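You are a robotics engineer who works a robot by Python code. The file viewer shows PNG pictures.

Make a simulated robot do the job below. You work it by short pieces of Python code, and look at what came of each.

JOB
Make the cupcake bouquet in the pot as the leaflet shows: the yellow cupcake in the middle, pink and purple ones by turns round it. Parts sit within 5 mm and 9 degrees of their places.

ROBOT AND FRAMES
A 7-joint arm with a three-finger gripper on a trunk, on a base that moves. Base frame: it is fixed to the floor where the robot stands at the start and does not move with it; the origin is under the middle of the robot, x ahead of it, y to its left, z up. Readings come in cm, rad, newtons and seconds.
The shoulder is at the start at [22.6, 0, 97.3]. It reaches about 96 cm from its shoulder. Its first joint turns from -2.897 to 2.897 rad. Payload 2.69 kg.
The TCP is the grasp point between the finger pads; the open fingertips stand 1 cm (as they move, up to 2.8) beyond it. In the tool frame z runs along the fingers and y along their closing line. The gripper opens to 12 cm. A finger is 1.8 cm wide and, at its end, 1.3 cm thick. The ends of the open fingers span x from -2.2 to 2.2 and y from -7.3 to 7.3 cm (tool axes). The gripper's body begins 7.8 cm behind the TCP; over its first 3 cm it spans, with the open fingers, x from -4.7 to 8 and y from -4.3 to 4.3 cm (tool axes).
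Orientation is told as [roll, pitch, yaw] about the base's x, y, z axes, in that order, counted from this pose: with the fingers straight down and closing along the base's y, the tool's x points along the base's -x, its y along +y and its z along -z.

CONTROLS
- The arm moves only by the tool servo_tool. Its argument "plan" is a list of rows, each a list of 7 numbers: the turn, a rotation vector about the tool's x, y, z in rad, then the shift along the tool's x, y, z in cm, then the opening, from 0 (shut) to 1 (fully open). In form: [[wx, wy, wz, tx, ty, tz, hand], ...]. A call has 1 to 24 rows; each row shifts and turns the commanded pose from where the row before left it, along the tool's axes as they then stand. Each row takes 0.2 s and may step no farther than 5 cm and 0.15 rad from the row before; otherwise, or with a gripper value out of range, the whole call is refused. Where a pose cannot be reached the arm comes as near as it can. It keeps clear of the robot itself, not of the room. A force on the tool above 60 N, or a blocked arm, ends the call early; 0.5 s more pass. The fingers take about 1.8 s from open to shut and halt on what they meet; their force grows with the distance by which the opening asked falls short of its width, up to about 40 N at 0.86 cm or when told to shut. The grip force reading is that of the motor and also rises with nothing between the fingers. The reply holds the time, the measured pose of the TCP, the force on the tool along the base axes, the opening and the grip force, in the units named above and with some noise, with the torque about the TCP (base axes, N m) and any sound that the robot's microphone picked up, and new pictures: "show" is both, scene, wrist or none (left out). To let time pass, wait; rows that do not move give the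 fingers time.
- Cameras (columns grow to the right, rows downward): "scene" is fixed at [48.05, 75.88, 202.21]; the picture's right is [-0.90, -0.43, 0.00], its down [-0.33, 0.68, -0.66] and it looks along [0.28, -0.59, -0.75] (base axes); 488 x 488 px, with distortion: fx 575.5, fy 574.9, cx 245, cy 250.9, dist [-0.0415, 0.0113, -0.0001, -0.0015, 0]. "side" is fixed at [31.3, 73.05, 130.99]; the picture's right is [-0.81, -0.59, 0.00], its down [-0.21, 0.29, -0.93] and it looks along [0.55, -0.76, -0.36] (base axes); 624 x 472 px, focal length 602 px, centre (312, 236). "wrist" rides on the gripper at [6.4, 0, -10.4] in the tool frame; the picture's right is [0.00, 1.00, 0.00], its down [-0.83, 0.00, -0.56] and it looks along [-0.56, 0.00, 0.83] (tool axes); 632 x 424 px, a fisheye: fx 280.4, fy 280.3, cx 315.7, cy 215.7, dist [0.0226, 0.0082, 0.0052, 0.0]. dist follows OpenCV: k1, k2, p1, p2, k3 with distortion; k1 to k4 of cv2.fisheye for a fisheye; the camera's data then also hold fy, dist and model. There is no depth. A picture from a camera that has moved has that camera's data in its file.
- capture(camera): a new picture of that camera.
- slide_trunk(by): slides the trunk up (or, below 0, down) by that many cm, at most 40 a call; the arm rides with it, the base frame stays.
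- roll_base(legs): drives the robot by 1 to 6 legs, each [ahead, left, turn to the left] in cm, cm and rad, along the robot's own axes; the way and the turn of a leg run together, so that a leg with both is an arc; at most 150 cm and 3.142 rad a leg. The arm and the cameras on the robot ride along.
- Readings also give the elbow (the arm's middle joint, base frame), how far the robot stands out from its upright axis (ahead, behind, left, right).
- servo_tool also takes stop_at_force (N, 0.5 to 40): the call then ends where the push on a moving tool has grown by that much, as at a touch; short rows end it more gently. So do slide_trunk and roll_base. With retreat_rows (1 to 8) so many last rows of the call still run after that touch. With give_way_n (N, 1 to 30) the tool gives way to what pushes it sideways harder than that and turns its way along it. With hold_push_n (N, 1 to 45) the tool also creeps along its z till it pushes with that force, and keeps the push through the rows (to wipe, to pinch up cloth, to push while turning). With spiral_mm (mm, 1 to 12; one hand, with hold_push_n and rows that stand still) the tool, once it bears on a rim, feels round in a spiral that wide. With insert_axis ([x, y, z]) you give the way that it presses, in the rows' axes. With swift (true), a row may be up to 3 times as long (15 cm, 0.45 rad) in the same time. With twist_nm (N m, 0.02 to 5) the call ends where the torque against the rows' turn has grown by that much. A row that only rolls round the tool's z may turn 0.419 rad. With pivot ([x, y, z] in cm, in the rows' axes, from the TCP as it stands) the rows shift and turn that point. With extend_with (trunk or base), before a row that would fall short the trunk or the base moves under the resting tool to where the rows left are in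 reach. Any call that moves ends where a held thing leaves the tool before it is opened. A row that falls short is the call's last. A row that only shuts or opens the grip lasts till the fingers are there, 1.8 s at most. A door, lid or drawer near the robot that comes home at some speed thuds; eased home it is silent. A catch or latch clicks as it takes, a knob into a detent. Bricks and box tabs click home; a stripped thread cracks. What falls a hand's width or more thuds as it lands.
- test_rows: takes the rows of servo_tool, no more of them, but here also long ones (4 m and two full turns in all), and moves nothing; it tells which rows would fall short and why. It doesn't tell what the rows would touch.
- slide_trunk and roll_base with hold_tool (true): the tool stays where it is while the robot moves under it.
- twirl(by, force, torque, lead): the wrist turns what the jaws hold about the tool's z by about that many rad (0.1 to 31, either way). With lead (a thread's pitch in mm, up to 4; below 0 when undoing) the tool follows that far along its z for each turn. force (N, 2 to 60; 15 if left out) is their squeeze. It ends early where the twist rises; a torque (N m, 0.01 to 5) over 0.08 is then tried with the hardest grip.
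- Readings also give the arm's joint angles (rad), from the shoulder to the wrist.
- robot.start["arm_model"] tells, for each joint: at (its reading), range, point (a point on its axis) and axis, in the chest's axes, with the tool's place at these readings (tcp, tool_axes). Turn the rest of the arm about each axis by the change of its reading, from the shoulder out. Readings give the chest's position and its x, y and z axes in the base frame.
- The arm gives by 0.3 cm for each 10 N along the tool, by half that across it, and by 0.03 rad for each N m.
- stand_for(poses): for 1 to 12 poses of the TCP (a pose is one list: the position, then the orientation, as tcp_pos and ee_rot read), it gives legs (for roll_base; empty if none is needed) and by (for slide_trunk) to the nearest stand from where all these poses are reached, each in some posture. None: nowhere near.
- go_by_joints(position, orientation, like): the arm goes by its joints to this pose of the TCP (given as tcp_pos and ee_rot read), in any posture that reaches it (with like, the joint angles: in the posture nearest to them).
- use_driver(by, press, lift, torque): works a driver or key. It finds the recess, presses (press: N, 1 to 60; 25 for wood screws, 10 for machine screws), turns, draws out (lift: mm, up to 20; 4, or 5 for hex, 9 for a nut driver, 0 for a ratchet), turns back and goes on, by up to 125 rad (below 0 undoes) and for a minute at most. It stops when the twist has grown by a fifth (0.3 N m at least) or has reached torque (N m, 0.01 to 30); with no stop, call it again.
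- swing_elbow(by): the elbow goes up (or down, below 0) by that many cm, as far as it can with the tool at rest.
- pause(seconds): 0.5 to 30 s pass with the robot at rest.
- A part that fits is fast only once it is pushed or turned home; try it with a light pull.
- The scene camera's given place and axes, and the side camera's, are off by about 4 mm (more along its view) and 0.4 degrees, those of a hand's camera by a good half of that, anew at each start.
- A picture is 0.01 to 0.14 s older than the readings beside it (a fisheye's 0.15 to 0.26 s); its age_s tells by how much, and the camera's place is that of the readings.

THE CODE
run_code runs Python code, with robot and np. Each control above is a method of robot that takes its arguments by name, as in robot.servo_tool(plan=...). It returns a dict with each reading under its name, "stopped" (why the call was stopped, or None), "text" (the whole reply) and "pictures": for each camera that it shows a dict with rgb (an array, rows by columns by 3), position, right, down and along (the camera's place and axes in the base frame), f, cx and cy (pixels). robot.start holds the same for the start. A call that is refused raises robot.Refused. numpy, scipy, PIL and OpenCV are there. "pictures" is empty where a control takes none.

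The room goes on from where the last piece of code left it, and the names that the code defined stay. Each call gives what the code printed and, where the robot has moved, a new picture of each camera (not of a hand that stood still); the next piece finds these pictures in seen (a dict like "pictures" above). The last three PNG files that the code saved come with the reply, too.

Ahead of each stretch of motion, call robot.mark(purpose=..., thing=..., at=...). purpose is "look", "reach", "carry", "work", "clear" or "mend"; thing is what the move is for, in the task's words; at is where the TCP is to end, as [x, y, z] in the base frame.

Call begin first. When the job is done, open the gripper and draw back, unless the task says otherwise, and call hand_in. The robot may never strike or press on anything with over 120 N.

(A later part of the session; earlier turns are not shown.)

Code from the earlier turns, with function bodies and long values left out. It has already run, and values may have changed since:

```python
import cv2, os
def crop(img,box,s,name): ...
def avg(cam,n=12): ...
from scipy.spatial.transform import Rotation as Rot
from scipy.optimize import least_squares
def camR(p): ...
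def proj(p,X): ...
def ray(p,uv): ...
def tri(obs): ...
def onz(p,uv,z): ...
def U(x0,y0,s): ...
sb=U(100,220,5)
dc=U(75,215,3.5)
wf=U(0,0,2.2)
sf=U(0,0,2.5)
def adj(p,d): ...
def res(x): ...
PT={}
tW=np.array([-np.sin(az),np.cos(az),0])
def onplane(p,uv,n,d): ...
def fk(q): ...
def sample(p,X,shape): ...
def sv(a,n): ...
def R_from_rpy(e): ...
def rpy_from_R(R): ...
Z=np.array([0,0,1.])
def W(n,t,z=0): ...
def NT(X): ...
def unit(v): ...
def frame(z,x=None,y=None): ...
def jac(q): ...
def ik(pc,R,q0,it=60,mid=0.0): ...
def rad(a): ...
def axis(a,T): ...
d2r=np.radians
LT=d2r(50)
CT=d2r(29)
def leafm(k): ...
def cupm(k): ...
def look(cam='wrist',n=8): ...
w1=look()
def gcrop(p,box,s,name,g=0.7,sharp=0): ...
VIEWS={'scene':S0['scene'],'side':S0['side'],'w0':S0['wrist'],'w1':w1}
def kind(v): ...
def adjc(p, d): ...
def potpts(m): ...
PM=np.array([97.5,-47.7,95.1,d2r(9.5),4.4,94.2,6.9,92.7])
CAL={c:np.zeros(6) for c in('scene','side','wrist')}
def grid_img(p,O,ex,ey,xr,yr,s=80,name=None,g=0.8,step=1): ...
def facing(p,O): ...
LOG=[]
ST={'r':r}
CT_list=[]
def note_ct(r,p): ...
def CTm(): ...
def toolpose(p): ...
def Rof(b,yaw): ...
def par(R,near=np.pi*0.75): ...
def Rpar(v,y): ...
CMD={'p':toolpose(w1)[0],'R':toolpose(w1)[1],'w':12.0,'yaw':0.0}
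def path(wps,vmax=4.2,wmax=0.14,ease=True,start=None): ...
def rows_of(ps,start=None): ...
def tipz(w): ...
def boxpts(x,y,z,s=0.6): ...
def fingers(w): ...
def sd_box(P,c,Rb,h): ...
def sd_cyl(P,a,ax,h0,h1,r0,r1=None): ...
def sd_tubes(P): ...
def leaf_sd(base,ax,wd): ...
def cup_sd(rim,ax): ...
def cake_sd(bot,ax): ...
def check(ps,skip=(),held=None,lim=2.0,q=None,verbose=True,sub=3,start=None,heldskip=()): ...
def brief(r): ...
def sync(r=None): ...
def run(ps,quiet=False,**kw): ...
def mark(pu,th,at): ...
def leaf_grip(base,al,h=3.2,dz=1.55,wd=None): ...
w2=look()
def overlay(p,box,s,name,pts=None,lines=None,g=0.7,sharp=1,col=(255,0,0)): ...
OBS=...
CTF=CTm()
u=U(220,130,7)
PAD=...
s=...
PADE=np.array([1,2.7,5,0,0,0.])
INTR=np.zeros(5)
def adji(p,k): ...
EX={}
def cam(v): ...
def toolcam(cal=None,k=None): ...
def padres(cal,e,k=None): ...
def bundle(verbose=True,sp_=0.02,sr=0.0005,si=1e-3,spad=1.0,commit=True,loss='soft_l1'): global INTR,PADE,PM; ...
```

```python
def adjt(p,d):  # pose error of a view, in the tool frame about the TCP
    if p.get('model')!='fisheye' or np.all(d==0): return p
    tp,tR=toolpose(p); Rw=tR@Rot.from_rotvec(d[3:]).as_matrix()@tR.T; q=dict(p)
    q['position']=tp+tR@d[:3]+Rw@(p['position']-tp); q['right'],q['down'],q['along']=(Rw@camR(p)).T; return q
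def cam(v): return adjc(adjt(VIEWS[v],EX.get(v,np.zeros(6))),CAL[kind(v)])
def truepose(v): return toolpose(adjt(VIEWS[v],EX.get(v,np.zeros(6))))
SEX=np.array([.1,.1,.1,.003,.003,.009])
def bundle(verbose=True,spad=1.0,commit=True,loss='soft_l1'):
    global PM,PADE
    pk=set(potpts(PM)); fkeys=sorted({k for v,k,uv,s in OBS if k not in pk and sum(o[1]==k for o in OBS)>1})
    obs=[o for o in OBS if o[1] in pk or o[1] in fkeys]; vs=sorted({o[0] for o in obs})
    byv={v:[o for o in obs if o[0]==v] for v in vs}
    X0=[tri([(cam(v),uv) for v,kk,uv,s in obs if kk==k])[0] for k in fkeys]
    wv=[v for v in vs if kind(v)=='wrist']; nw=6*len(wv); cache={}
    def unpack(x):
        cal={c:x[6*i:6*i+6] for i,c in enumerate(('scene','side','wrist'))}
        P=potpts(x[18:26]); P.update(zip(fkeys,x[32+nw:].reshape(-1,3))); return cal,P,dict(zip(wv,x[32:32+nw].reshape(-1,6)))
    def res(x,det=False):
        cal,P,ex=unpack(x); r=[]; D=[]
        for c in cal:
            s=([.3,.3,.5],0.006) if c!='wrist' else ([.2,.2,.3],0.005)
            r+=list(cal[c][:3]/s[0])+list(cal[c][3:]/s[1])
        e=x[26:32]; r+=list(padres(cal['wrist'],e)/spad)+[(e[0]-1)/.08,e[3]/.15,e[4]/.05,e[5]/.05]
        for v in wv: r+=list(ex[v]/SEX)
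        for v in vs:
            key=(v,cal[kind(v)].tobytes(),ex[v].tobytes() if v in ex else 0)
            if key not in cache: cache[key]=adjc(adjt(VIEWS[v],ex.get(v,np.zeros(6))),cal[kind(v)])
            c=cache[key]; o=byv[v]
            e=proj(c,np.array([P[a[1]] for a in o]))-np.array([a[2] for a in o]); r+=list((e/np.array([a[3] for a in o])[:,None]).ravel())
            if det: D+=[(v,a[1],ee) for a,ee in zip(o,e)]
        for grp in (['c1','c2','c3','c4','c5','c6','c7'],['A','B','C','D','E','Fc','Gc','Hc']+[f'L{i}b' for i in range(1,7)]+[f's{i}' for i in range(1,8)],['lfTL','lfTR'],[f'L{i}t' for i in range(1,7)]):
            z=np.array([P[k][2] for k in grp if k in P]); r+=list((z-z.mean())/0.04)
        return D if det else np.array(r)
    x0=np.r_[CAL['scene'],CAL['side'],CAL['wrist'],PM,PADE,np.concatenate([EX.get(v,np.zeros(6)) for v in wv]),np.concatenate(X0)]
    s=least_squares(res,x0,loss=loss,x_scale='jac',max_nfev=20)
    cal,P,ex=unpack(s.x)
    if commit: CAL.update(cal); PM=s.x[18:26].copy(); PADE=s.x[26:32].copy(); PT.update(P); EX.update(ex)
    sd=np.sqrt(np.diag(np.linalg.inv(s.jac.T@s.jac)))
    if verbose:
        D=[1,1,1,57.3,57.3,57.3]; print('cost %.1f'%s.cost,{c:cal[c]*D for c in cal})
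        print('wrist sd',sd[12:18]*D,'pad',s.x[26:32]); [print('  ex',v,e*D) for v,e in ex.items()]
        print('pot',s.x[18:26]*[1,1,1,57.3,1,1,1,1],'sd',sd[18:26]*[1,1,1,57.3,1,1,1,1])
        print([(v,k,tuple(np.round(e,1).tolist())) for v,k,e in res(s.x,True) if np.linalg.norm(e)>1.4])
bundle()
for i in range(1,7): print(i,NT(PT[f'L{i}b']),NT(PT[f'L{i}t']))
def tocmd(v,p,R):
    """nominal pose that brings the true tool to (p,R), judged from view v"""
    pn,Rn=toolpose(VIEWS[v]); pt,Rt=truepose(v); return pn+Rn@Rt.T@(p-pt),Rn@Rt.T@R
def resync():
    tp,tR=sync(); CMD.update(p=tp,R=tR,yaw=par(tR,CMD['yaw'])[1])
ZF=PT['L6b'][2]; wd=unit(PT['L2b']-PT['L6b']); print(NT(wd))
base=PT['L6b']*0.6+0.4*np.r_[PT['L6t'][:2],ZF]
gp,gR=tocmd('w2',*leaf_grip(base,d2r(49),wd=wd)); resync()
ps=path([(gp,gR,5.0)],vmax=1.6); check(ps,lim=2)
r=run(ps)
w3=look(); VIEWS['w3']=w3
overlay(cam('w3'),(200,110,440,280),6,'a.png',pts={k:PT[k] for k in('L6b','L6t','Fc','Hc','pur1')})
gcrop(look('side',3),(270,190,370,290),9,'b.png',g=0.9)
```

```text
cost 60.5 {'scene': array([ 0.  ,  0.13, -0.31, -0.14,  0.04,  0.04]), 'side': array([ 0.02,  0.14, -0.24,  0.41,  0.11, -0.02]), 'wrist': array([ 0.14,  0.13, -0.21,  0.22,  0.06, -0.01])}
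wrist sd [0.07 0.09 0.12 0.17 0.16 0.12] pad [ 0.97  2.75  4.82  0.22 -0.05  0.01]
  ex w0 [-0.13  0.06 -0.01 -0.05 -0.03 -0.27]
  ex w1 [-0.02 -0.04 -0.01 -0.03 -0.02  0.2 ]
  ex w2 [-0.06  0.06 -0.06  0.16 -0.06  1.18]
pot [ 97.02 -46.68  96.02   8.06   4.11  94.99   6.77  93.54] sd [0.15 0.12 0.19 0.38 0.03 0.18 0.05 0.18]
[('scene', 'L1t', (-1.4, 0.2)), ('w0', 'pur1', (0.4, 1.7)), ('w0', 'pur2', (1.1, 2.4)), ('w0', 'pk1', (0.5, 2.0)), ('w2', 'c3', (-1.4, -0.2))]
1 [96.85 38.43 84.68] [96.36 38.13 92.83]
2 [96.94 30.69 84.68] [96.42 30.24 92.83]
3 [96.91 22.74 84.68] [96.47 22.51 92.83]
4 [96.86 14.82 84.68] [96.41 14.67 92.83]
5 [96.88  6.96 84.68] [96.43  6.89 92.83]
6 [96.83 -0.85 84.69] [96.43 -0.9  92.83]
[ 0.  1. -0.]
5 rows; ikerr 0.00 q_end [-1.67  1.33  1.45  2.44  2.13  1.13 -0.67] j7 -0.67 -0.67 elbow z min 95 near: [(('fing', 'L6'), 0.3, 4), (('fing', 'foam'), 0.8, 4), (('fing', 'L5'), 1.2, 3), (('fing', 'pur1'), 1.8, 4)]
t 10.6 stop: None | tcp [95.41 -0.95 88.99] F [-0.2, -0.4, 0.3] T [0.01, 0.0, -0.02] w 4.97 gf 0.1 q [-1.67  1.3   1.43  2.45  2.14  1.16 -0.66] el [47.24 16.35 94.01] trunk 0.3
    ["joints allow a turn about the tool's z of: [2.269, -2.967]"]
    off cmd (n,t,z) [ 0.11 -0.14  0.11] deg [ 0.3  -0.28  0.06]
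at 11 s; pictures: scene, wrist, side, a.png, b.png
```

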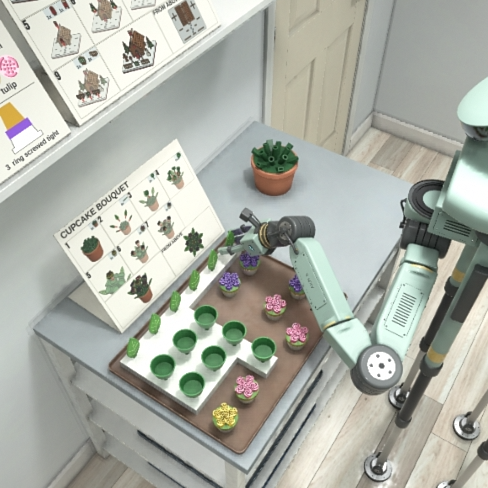

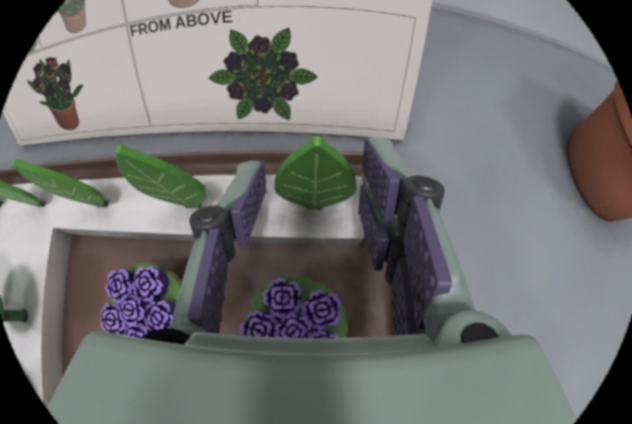

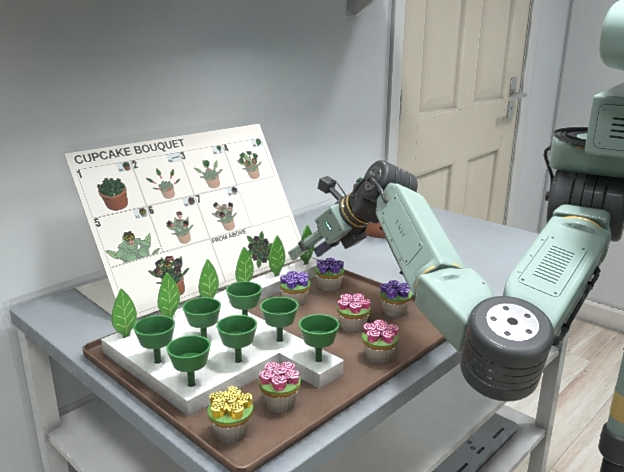

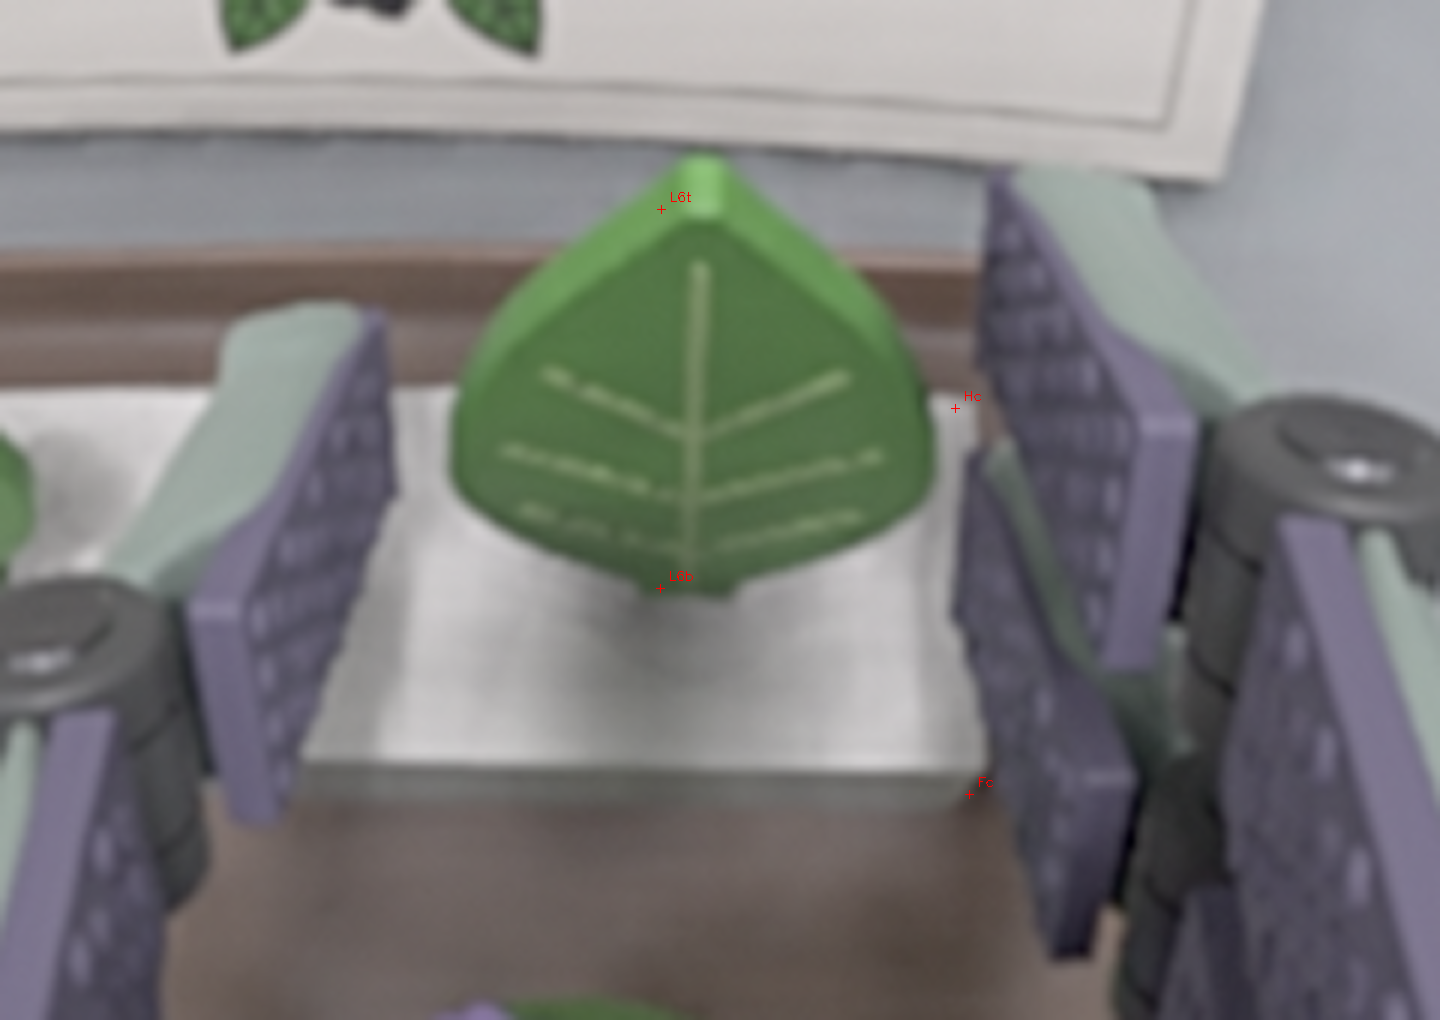

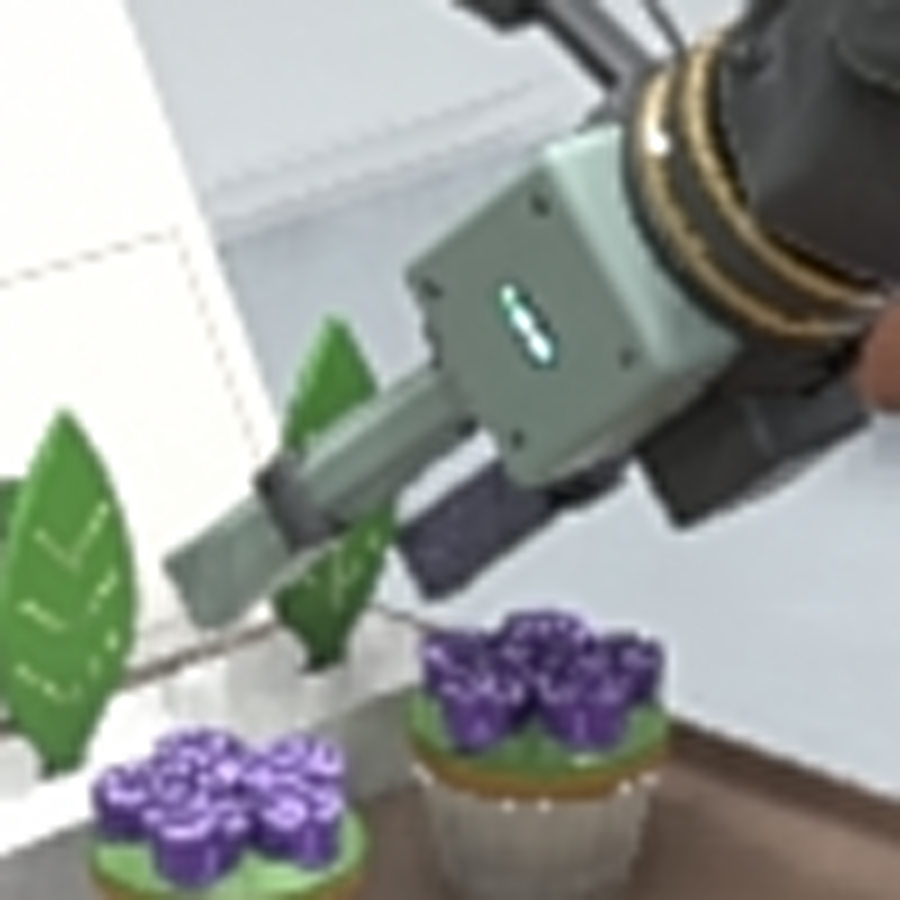

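```python
u=U(200,110,6)
OBS+=[('w3','L6t',u(704,187),.5),('w3','L6b',u(690,577),.8),('w3','Fc',u(988,771),1)]
gcrop(w3,(0,130,220,345),6,'a.png',sharp=1)
gcrop(w3,(200,260,400,345),6,'b.png',sharp=1)
for L in LOG: print(L['tcp_pos'],L['ee_rot'],fk(np.array(L['joint angles']))[0]+L['chest position'])
print(toolpose(w2)[0],rpy_from_R(toolpose(w2)[1])*1000,toolpose(w3)[0],rpy_from_R(toolpose(w3)[1])*1000,CMD['p'],rpy_from_R(CMD['R'])*1000)
print([c[0] for c in CT_list],[Rot.from_matrix(CTF[1].T@c[1]).as_rotvec()*57.3 for c in CT_list])
```

```text
[92.83, -13.77, 93.66] [0.005, 0.853, 3.011] [ 92.82 -13.58  93.76]
[94.4, -13.89, 88.99] [0.018, 0.859, 3.028] [ 94.38 -13.75  88.92]
[ 92.95 -13.88  93.76] [   4.33  854.96 3008.6 ] [ 94.68 -14.    89.01] [  18.47  861.09 3028.4 ] [ 94.59 -13.84  88.91] [  26.39  856.01 3033.4 ]
[array([  6.28,  -0.16, -10.44]), array([  6.3 ,  -0.01, -10.43]), array([  6.5 ,   0.05, -10.4 ]), array([  6.55,   0.03, -10.23])] [array([-0.06, -0.07, -0.08]), array([-0.05,  0.07, -0.04]), array([0.11, 0.  , 0.11]), array([ 0.12,  0.02, -0.01])]
at 11 s; pictures: a.png, b.png
```

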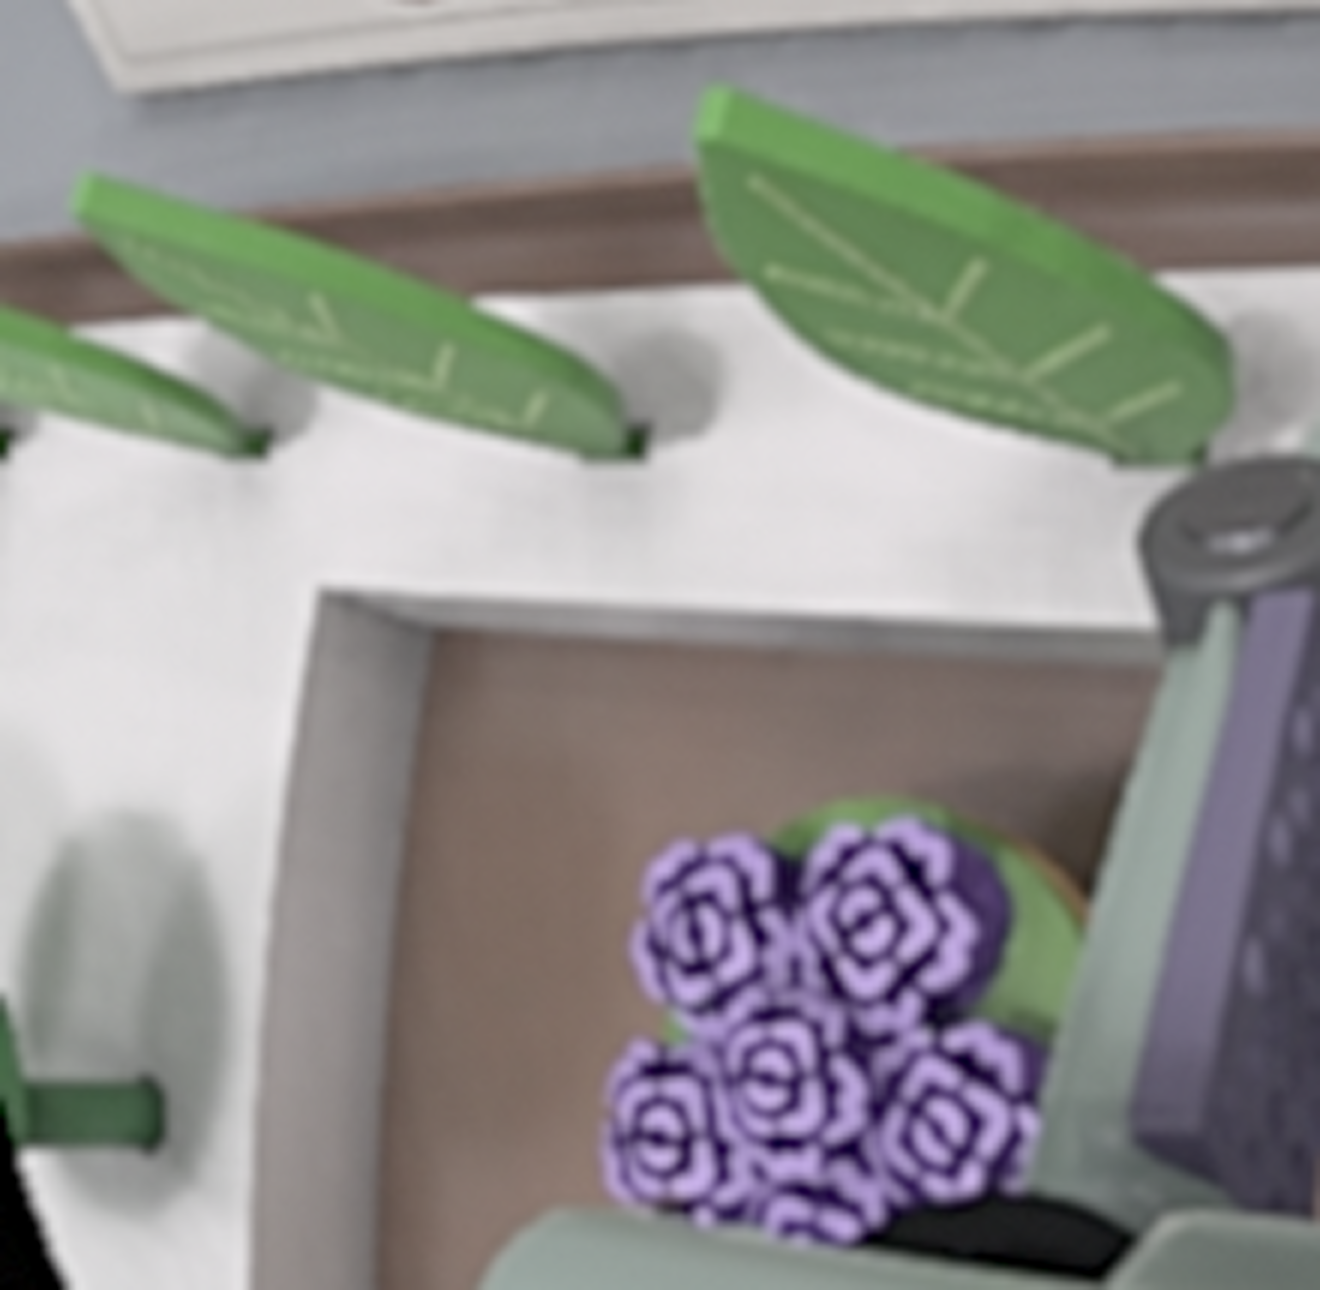

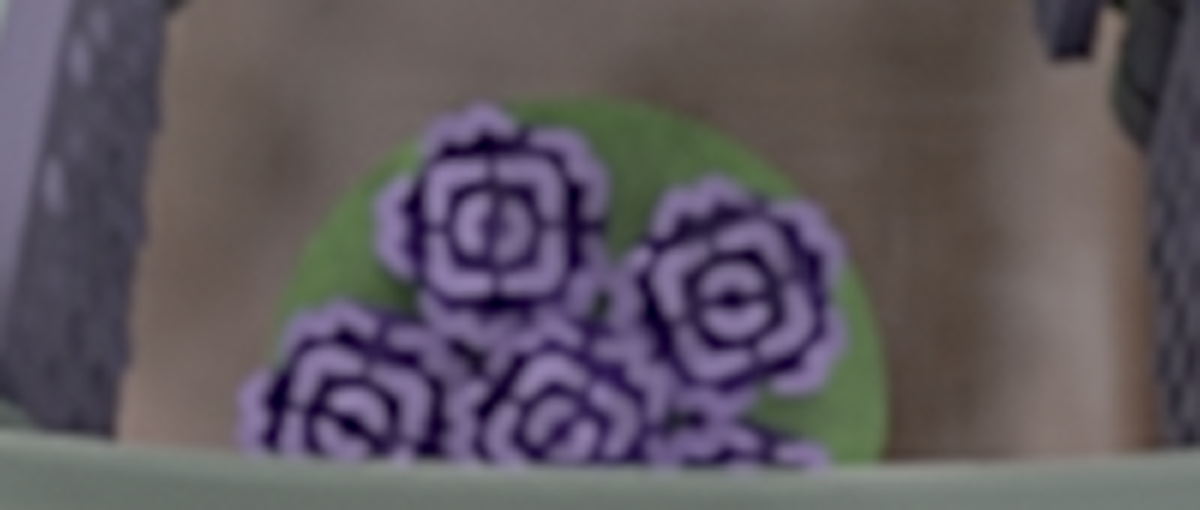

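```python
u=U(0,130,6)
OBS+=[('w3','Gc',u(318,587),.4),('w3','L5t',u(714,114),.5),('w3','L4t',u(86,196),.6),('w3','L5b',u(1163,444),1),('w3','L4b',u(617,443),1),('w3','L3b',u(248,443),1),('w3','s3',u(143,1114),.7),('w3','pur2',u(771,1078),.7),('w3','pur1',U(200,260,6)(560,428),.7)]
OBS+=[('w3','r1a',U(200,260,6)(495,228),.4),('w3','r1b',U(200,260,6)(735,299),.4),('w2','r1a',U(220,130,7)(470,995),.4),('w2','r1b',wf(697,616),.7),('w3','r2a',u(703,935),.4),('w3','r2b',u(661,1137),.4),('w2','r2a',U(0,150,6)(950,718),.4),('w2','r2b',U(0,150,6)(918,884),.4)]
OBS+=[('w3','lfBL',u(120,96),.6),('w2','lfBL',U(0,150,6)(301,45),.6),('scene','lfBL',sf(304,829),.7),('w3','lfBR',U(200,110,6)(1223,183),.6),('scene','lfBR',sf(562,577),.7),('w0','lfBR',U(290,270,7.5)(80,360),.7)]
# the cupcakes' top points in the far views are poorly defined: loosen them
OBS=[(v,k,uv,(2.0 if (k[:2] in('pu','pk','ye') and v not in('w2','w3')) else s)) for v,k,uv,s in OBS]
bundle()
for v in('w2','w3'):
    pt,Rt=truepose(v); print(v,'true',NT(pt),'nom',NT(toolpose(VIEWS[v])[0]),'leaf base in tool',Rt.T@(PT['L6b']-pt),'tip',Rt.T@(PT['L6t']-pt),'wd',Rt.T@unit(PT['L2b']-PT['L6b'])*57.3)
print('cmd',NT(CMD['p']),NT(PT['L6b']),NT(PT['L6t']))
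```

```text
cost 65.3 {'scene': array([-0.05,  0.11, -0.22, -0.13,  0.07,  0.04]), 'side': array([ 0.02,  0.18, -0.16,  0.43,  0.13, -0.03]), 'wrist': array([ 0.14,  0.15, -0.24,  0.27, -0.01, -0.01])}
wrist sd [0.06 0.09 0.12 0.16 0.14 0.11] pad [ 0.97  2.75  4.83  0.22 -0.05 -0.  ]
  ex w0 [-0.09  0.04 -0.01 -0.04 -0.05 -0.18]
  ex w1 [-0.03 -0.05 -0.01  0.   -0.05  0.22]
  ex w2 [-0.05  0.22  0.03  0.09 -0.11  1.18]
  ex w3 [-0.01 -0.07 -0.21  0.03  0.1   0.11]
pot [ 97.02 -46.76  96.02   8.04   4.11  94.99   6.77  93.54] sd [0.14 0.12 0.18 0.38 0.03 0.17 0.05 0.17]
[('scene', 'L1t', (-1.5, 0.2)), ('scene', 'L3t', (-1.5, -0.0)), ('w0', 'pur1', (0.5, 1.6)), ('w0', 'pur2', (1.3, 2.8)), ('w0', 'pk1', (0.6, 2.0)), ('w1', 'pur2', (0.6, 1.6)), ('w2', 'c3', (-1.4, 0.2))]
w2 true [93.96 -1.35 93.7 ] nom [93.97 -1.13 93.76] leaf base in tool [-4.92 -0.24  8.17] tip [ 0.97 -0.32  2.55] wd [ -0.9  -57.29   0.19]
w3 true [95.54 -0.94 89.14] nom [95.7  -1.02 89.01] leaf base in tool [-2.55  0.05  3.96] tip [ 3.39  0.15 -1.61] wd [  0.92 -57.29   0.18]
cmd [95.59 -0.87 88.91] [96.89 -1.03 84.63] [96.52 -1.05 92.76]
at 11 s; pictures: none, as the robot has not moved
```

```python
r=robot.pause(seconds=0.5); brief(r); ST['r']=r
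w4=look(); VIEWS['w4']=w4; note_ct(r,w4)
print(NT(toolpose(w4)[0]),NT(toolpose(w3)[0]),Rot.from_matrix(toolpose(w4)[1]@toolpose(w3)[1].T).as_rotvec()*57.3,w4['age_s'])
def track(pa,pb,uv,h=9):
    A=cv2.cvtColor(pa['rgb'].astype(np.float32),cv2.COLOR_RGB2GRAY); B=cv2.cvtColor(pb['rgb'].astype(np.float32),cv2.COLOR_RGB2GRAY)
    A=(A/A.mean()*110).clip(0,255).astype(np.uint8); B=(B/B.mean()*110).clip(0,255).astype(np.uint8)
    q,st,er=cv2.calcOpticalFlowPyrLK(A,B,np.array(uv,np.float32).reshape(-1,1,2),None,winSize=(2*h+1,2*h+1),maxLevel=1); return q[:,0]
o3=[o for o in OBS if o[0]=='w3']; q=track(w3,w4,[o[2] for o in o3])
for o,qq in zip(o3,q): print(o[1],qq-o[2])
```

```text
t 11.1 stop: None | tcp [95.4  -0.94 89.02] F [0.0, -0.3, 1.4] T [-0.01, 0.03, 0.0] w 4.97 gf 0.1 q [-1.67  1.3   1.43  2.45  2.14  1.16 -0.66] el [47.21 16.17 94.15] trunk 0.3
    ['mean force: [-0.27, -0.2, -0.05]']
[95.69 -1.01 89.04] [95.7  -1.02 89.01] [0.02 0.02 0.03] 0.234
L6t [-0.56 -2.15]
L6b [0.16 0.  ]
Fc [0.65 0.78]
Gc [-3.5   0.06]
L5t [-6.34 -1.67]
L4t [-5.47 -0.21]
L5b [-1.22  0.39]
L4b [-3.63 -0.38]
L3b [-3.47 -0.29]
s3 [-3.58  1.07]
pur2 [-4.29  1.85]
pur1 [-0.86  2.29]
r1a [-1.45  2.18]
r1b [-0.21  2.44]
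r2a [-4.19  1.16]
r2b [-4.26  1.81]
lfBL [-2.37 -0.65]
lfBR [ 1.41 -1.23]
at 11 s; pictures: scene, wrist, side
```

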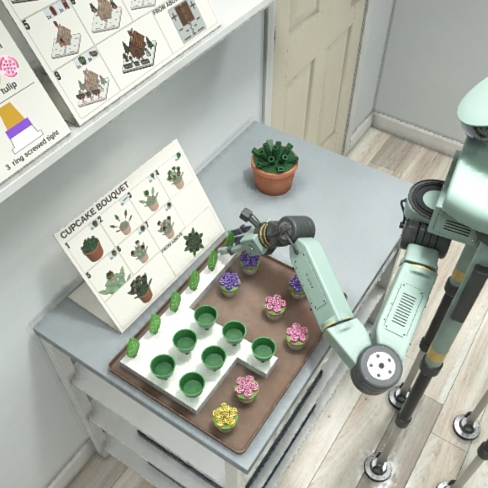

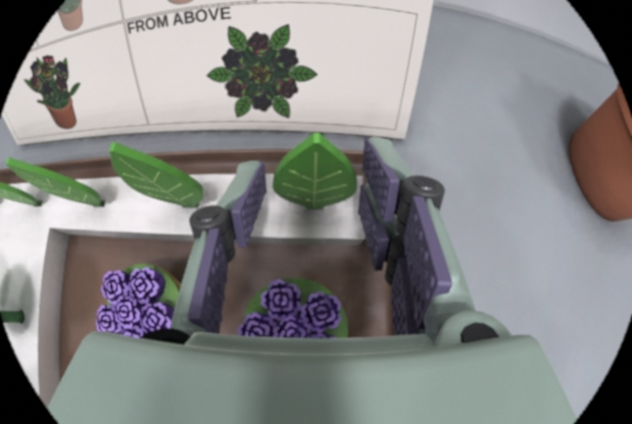

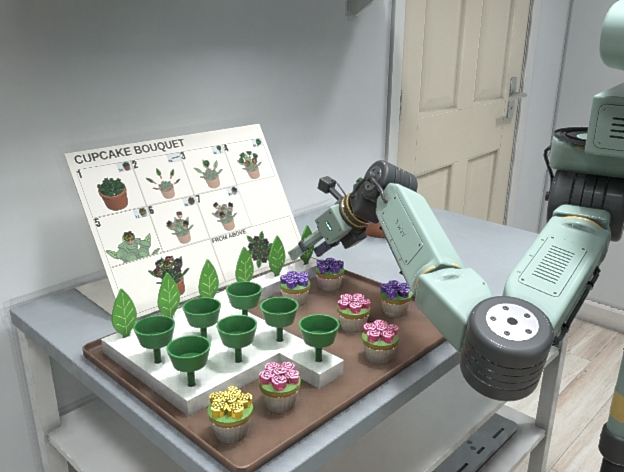

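```python
for o,qq in zip(o3,q):
    if o[1] not in('Fc','L5b'): OBS.append(('w4',o[1],np.array(qq,float),o[3]))
TIGHT=np.array([.025,.025,.025,.0006,.0006,.0006])
SEXV={'w1':np.array([.15,.15,.03,.001,.001,.002]),'w2':np.array([.25,.25,.25,.006,.006,.02]),'w3':np.array([.2,.2,.3,.003,.003,.005])}
import inspect
def bundle(verbose=True,spad=1.0,commit=True,loss='soft_l1'):
    global PM,PADE
    pk=set(potpts(PM)); fkeys=sorted({k for v,k,uv,s in OBS if k not in pk and sum(o[1]==k for o in OBS)>1})
    obs=[o for o in OBS if o[1] in pk or o[1] in fkeys]; vs=sorted({o[0] for o in obs})
    byv={v:[o for o in obs if o[0]==v] for v in vs}
    X0=[tri([(cam(v),uv) for v,kk,uv,s in obs if kk==k])[0] for k in fkeys]
    wv=[v for v in vs if kind(v)=='wrist']; nw=6*len(wv); cache={}
    def unpack(x):
        cal={c:x[6*i:6*i+6] for i,c in enumerate(('scene','side','wrist'))}
        P=potpts(x[18:26]); P.update(zip(fkeys,x[32+nw:].reshape(-1,3))); return cal,P,dict(zip(wv,x[32:32+nw].reshape(-1,6)))
    def res(x,det=False):
        cal,P,ex=unpack(x); r=[]; D=[]
        for c in cal:
            s=([.3,.3,.5],0.006) if c!='wrist' else ([.2,.2,.3],0.005)
            r+=list(cal[c][:3]/s[0])+list(cal[c][3:]/s[1])
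        e=x[26:32]; r+=list(padres(cal['wrist'],e)/spad)+[(e[0]-1)/.08,e[3]/.15,e[4]/.1,e[5]/.1]
        for v in wv: r+=list(ex[v]/SEXV.get(v,TIGHT))
        for v in vs:
            key=(v,cal[kind(v)].tobytes(),ex[v].tobytes() if v in ex else 0)
            if key not in cache: cache[key]=adjc(adjt(VIEWS[v],ex.get(v,np.zeros(6))),cal[kind(v)])
            c=cache[key]; o=byv[v]
            e=proj(c,np.array([P[a[1]] for a in o]))-np.array([a[2] for a in o]); r+=list((e/np.array([a[3] for a in o])[:,None]).ravel())
            if det: D+=[(v,a[1],ee) for a,ee in zip(o,e)]
        for grp in (['c1','c2','c3','c4','c5','c6','c7'],['A','B','C','D','E','Fc','Gc','Hc']+[f'L{i}b' for i in range(1,7)]+[f's{i}' for i in range(1,8)],['lfTL','lfTR'],[f'L{i}t' for i in range(1,7)]):
            z=np.array([P[k][2] for k in grp if k in P]); r+=list((z-z.mean())/0.04)
        return D if det else np.array(r)
    x0=np.r_[CAL['scene'],CAL['side'],CAL['wrist'],PM,PADE,np.concatenate([EX.get(v,np.zeros(6)) for v in wv]),np.concatenate(X0)]
    s=least_squares(res,x0,loss=loss,x_scale='jac',max_nfev=20)
    cal,P,ex=unpack(s.x)
    if commit: CAL.update(cal); PM=s.x[18:26].copy(); PADE=s.x[26:32].copy(); PT.update(P); EX.update(ex)
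    sd=np.sqrt(np.diag(np.linalg.inv(s.jac.T@s.jac)))
    if verbose:
        D=[1,1,1,57.3,57.3,57.3]; print('cost %.1f'%s.cost,{c:cal[c]*D for c in cal})
        print('wrist sd',sd[12:18]*D,'pad',s.x[26:32]); [print('  ex',v,e*D) for v,e in ex.items()]
        print('pot',s.x[18:26]*[1,1,1,57.3,1,1,1,1],'sd',sd[18:26]*[1,1,1,57.3,1,1,1,1])
        print([(v,k,tuple(np.round(e,1).tolist())) for v,k,e in res(s.x,True) if np.linalg.norm(e)>1.4])
bundle()
pt,Rt=truepose('w4'); Bt=Rt.T@(PT['L6b']-pt); Tt=Rt.T@(PT['L6t']-pt); print('base',Bt,'tip',Tt,'widest',Bt+unit(Tt-Bt)*3.1,'wd',Rt.T@unit(PT['L2b']-PT['L6b'])*57.3,NT(PT['L6b']),NT(PT['L6t']))
```

```text
cost 65.5 {'scene': array([-0.02,  0.1 , -0.11, -0.09,  0.08, -0.04]), 'side': array([ 0.17,  0.12, -0.05,  0.45,  0.09, -0.09]), 'wrist': array([ 0.15,  0.24, -0.14,  0.24,  0.1 ,  0.01])}
wrist sd [0.08 0.11 0.12 0.15 0.1  0.1 ] pad [ 0.99  2.76  4.83  0.22 -0.18  0.03]
  ex w0 [-0.    0.01 -0.   -0.   -0.   -0.01]
  ex w1 [-0.02 -0.23  0.    0.   -0.    0.09]
  ex w2 [ 0.15  0.26 -0.06  0.14 -0.25  1.14]
  ex w3 [ 0.19 -0.03 -0.32  0.04  0.07  0.03]
  ex w4 [-0.01  0.    0.    0.    0.    0.  ]
pot [ 97.03 -46.79  96.13   8.2    4.1   95.11   6.75  93.65] sd [0.12 0.16 0.17 0.37 0.03 0.17 0.04 0.17]
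[('scene', 'L1t', (-1.5, 0.2)), ('scene', 'L3t', (-1.4, -0.2)), ('side', 'pur1', (-0.1, 1.5)), ('w0', 'pur1', (0.5, 1.6)), ('w0', 'pur2', (1.5, 3.0)), ('w0', 'pk1', (0.4, 1.9)), ('w1', 'pur2', (0.8, 1.6))]
base [-2.52  0.08  3.69] tip [ 3.42  0.16 -1.86] widest [-0.26  0.11  1.58] wd [  1.   -57.29   0.16] [96.84 -1.14 84.72] [96.51 -1.12 92.85]
at 11 s; pictures: none, as the robot has not moved
```

```python
def still(n=2,w=None):
    d=dict(CMD); 
    if w is not None: d['w']=w
    return [dict(d) for i in range(n)]
def settle(ps,n=2): return ps+[dict(ps[-1]) for i in range(n)]
resync()
r=run(still(3,3.35))
w5=look(); VIEWS['w5']=w5
gcrop(w5,(200,110,440,280),6,'a.png',sharp=1)
```

```text
t 12.6 stop: None | tcp [95.4  -0.94 89.03] F [0.3, 0.1, 0.0] T [-0.01, 0.03, -0.04] w 3.88 gf 19.5 q [-1.67  1.3   1.43  2.45  2.14  1.16 -0.66] el [47.21 16.17 94.15] trunk 0.3
    ['mean force: [-0.26, 0.02, 0.32]', "joints allow a turn about the tool's z of: [2.269, -2.967]"]
    off cmd (n,t,z) [0.   0.   0.01] deg [ 0.01 -0.   -0.  ]
at 13 s; pictures: scene, wrist, side, a.png
```

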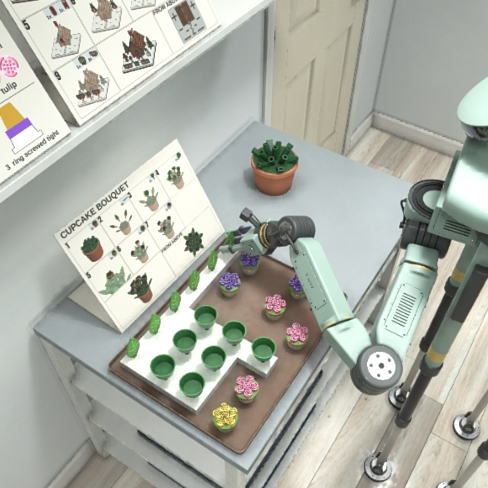

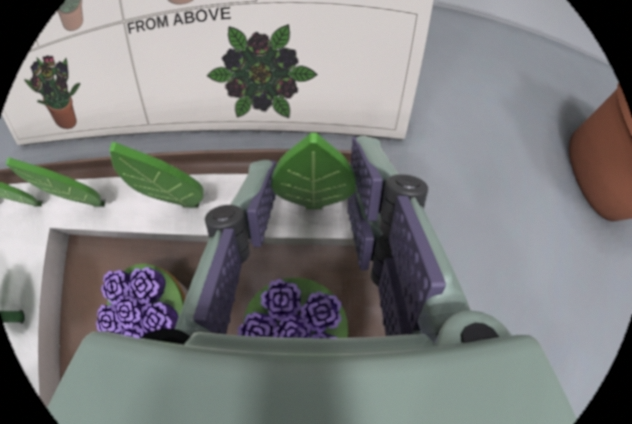

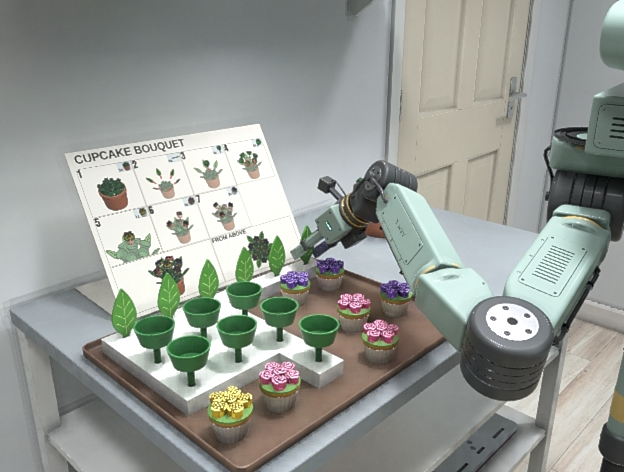

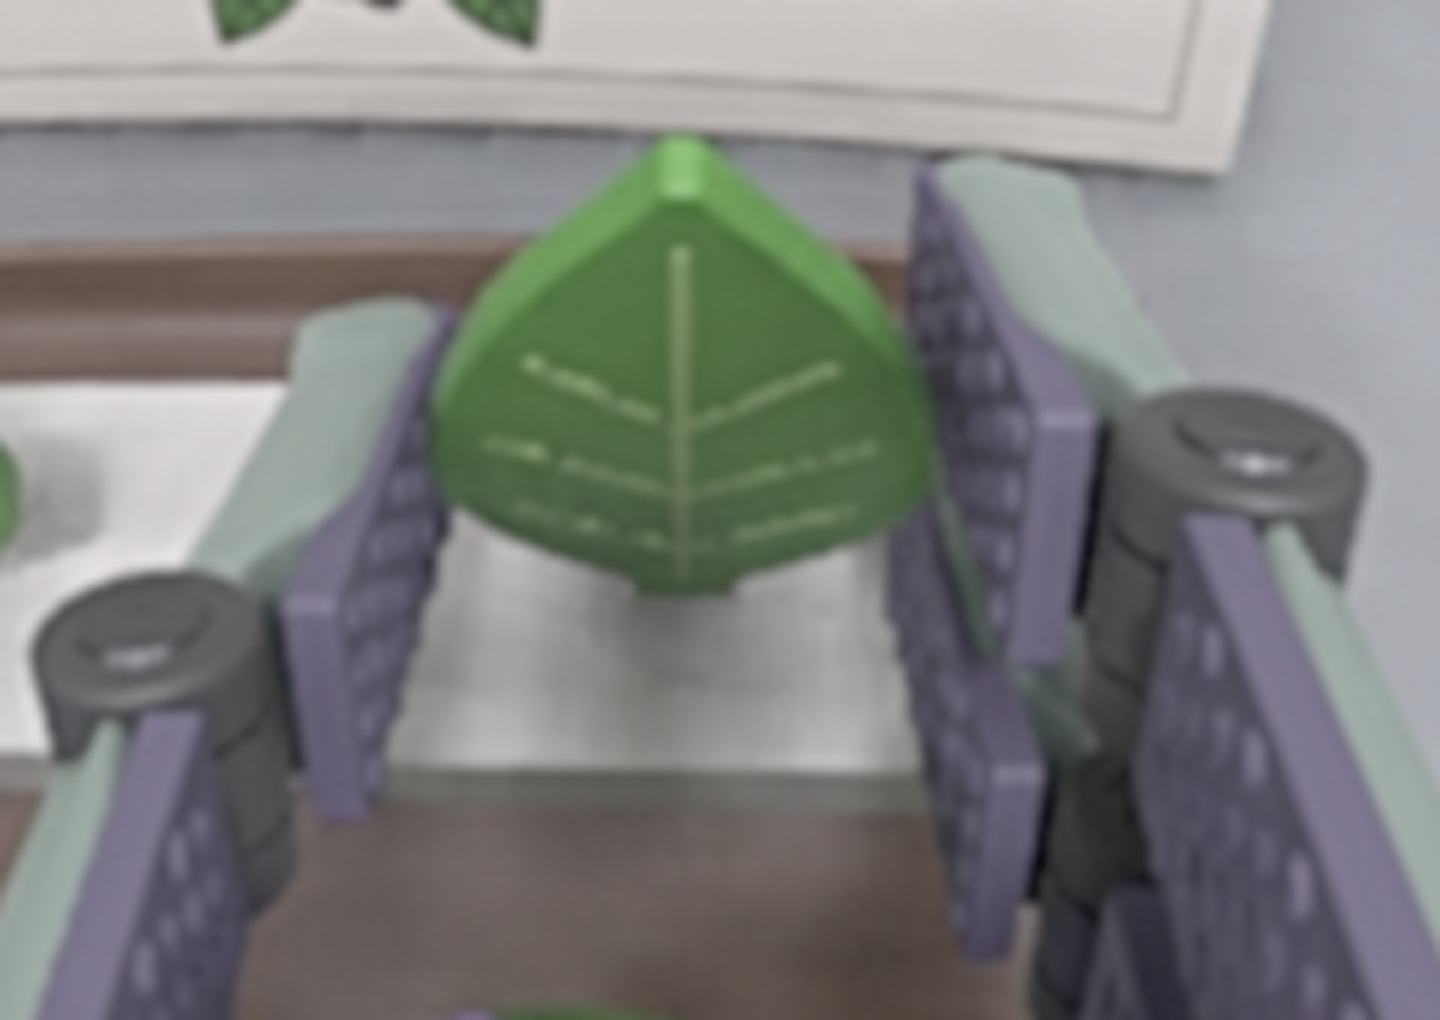

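```python
resync()
mark('carry','leaf 1',leafm(0)[0]+3.2*leafm(0)[1])
r=run(settle(path([(CMD['p']+4.5*Z,CMD['R'],CMD['w'])],vmax=1.0),2),stop_at_force=8)
w6=look(); VIEWS['w6']=w6; d6=look('side',3); VIEWS['d6']=d6
gcrop(w6,(250,120,380,250),8,'a.png',sharp=1)
grid_img(cam('d6'),PT['L6b']+4.5*Z,-tW,Z,(-4,4),(-5,9),s=70,name='b.png')
```

```text
t 15.1 stop: None | tcp [95.47 -0.85 93.52] F [-0.5, 0.0, 0.1] T [-0.01, 0.02, 0.03] w 3.88 gf 19.1 q [-1.63  1.37  1.29  2.43  2.01  1.21 -0.67] el [48.31 16.9  96.7 ] trunk 0.3
    ['mean force: [-0.28, 0.03, -0.01]', "joints allow a turn about the tool's z of: [2.793, -2.793]"]
    off cmd (n,t,z) [-0.11  0.14 -0.03] deg [ 0.1   0.03 -0.02]
at 15 s; pictures: scene, wrist, side, a.png, b.png
```

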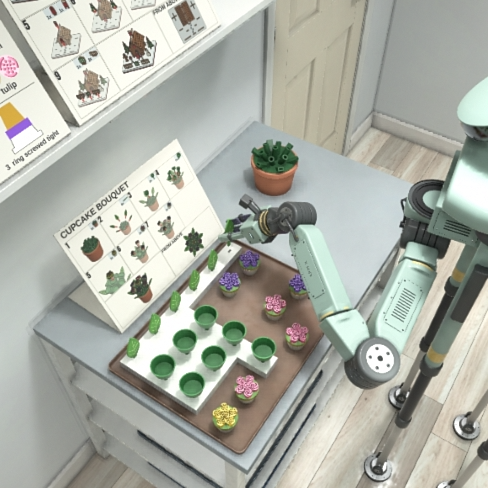

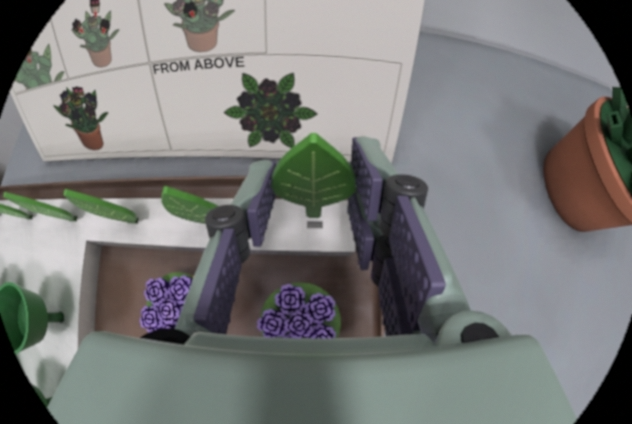

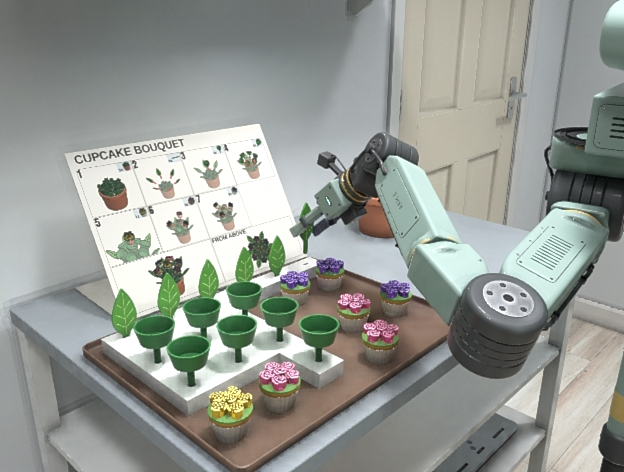

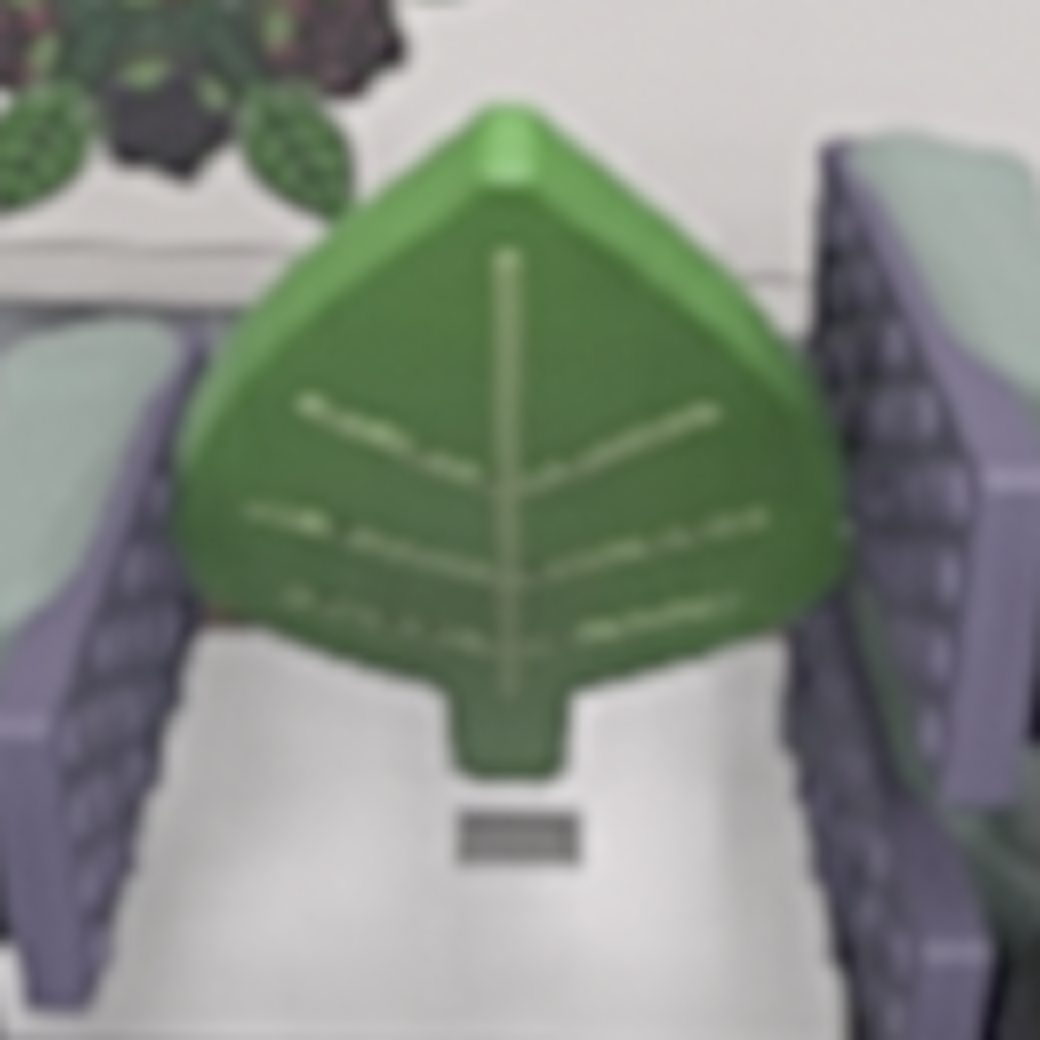

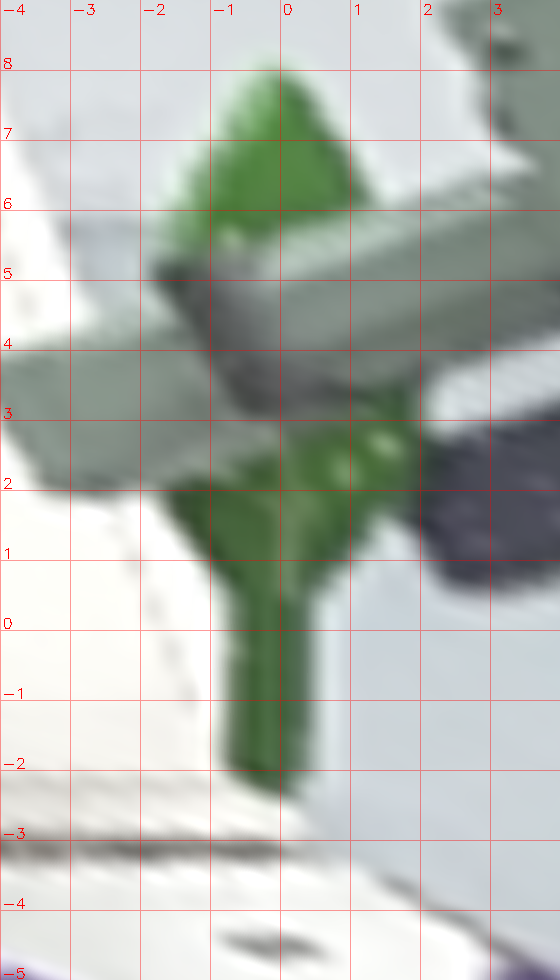

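```python
def circ(c,ax,r,n=48):
    a=unit(np.cross(ax,[1,0.3,0.1])); b=np.cross(ax,a); t=np.linspace(0,2*np.pi,n); return c+r*(np.cos(t)[:,None]*a+np.sin(t)[:,None]*b)
def sockF(k,m=None,T=None):
    m=PM if m is None else m; a=m[3]+k*np.pi/3; return potpts(m)[f'F{k}'],axis(a,LT if T is None else T),rad(a+np.pi/2)
def sockR(k,m=None,T=None):
    m=PM if m is None else m
    if k is None: return potpts(m)['PC'],Z,tW
    a=m[3]+np.pi/6+k*np.pi/3; return potpts(m)[f'R{k}'],axis(a,CT if T is None else T),rad(a+np.pi/2)
def rect(c,a,b,ha,hb): return np.array([c+ha*a+hb*b,c-ha*a+hb*b,c-ha*a-hb*b,c+ha*a-hb*b,c+ha*a+hb*b])
def potwire(p,L=3.5,inner=True):
    ls=[]
    for k in range(6):
        c,ax,t=sockF(k); n=np.cross(ax,t); Rr=rect(c,t,n,.84,.54); ls.append(Rr)
        if inner: ls.append(rect(c,t,n,.54,.24))
        uv=proj(p,Rr[:4]); d=proj(p,c-ax)[0]-proj(p,c)[0]; s=uv@np.array([-d[1],d[0]])
        for i in (s.argmin(),s.argmax()): ls.append(np.array([Rr[i],Rr[i]-L*ax]))
    for k in [None]+list(range(6)):
        c,ax,t=sockR(k); ls.append(circ(c,ax,.8)); e=unit(np.cross(ax,c-p['position']))
        if inner: ls.append(circ(c,ax,.48))
        for s in(1,-1): ls.append(np.array([c+s*.8*e,c+s*.8*e-L*ax]))
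    return ls
LT=d2r(50); CT=d2r(29)
c=cam('side'); overlay(c,(345,162,425,212),16,'a.png',lines=potwire(c,inner=False),sharp=0)
c=cam('w1'); overlay(c,(250,185,350,270),12,'b.png',lines=potwire(c,inner=False),sharp=1.5)
c=cam('scene'); overlay(c,(245,133,305,180),18,'c.png',lines=potwire(c,inner=False),sharp=0)
```

```text
at 15 s; pictures: a.png, b.png, c.png
```

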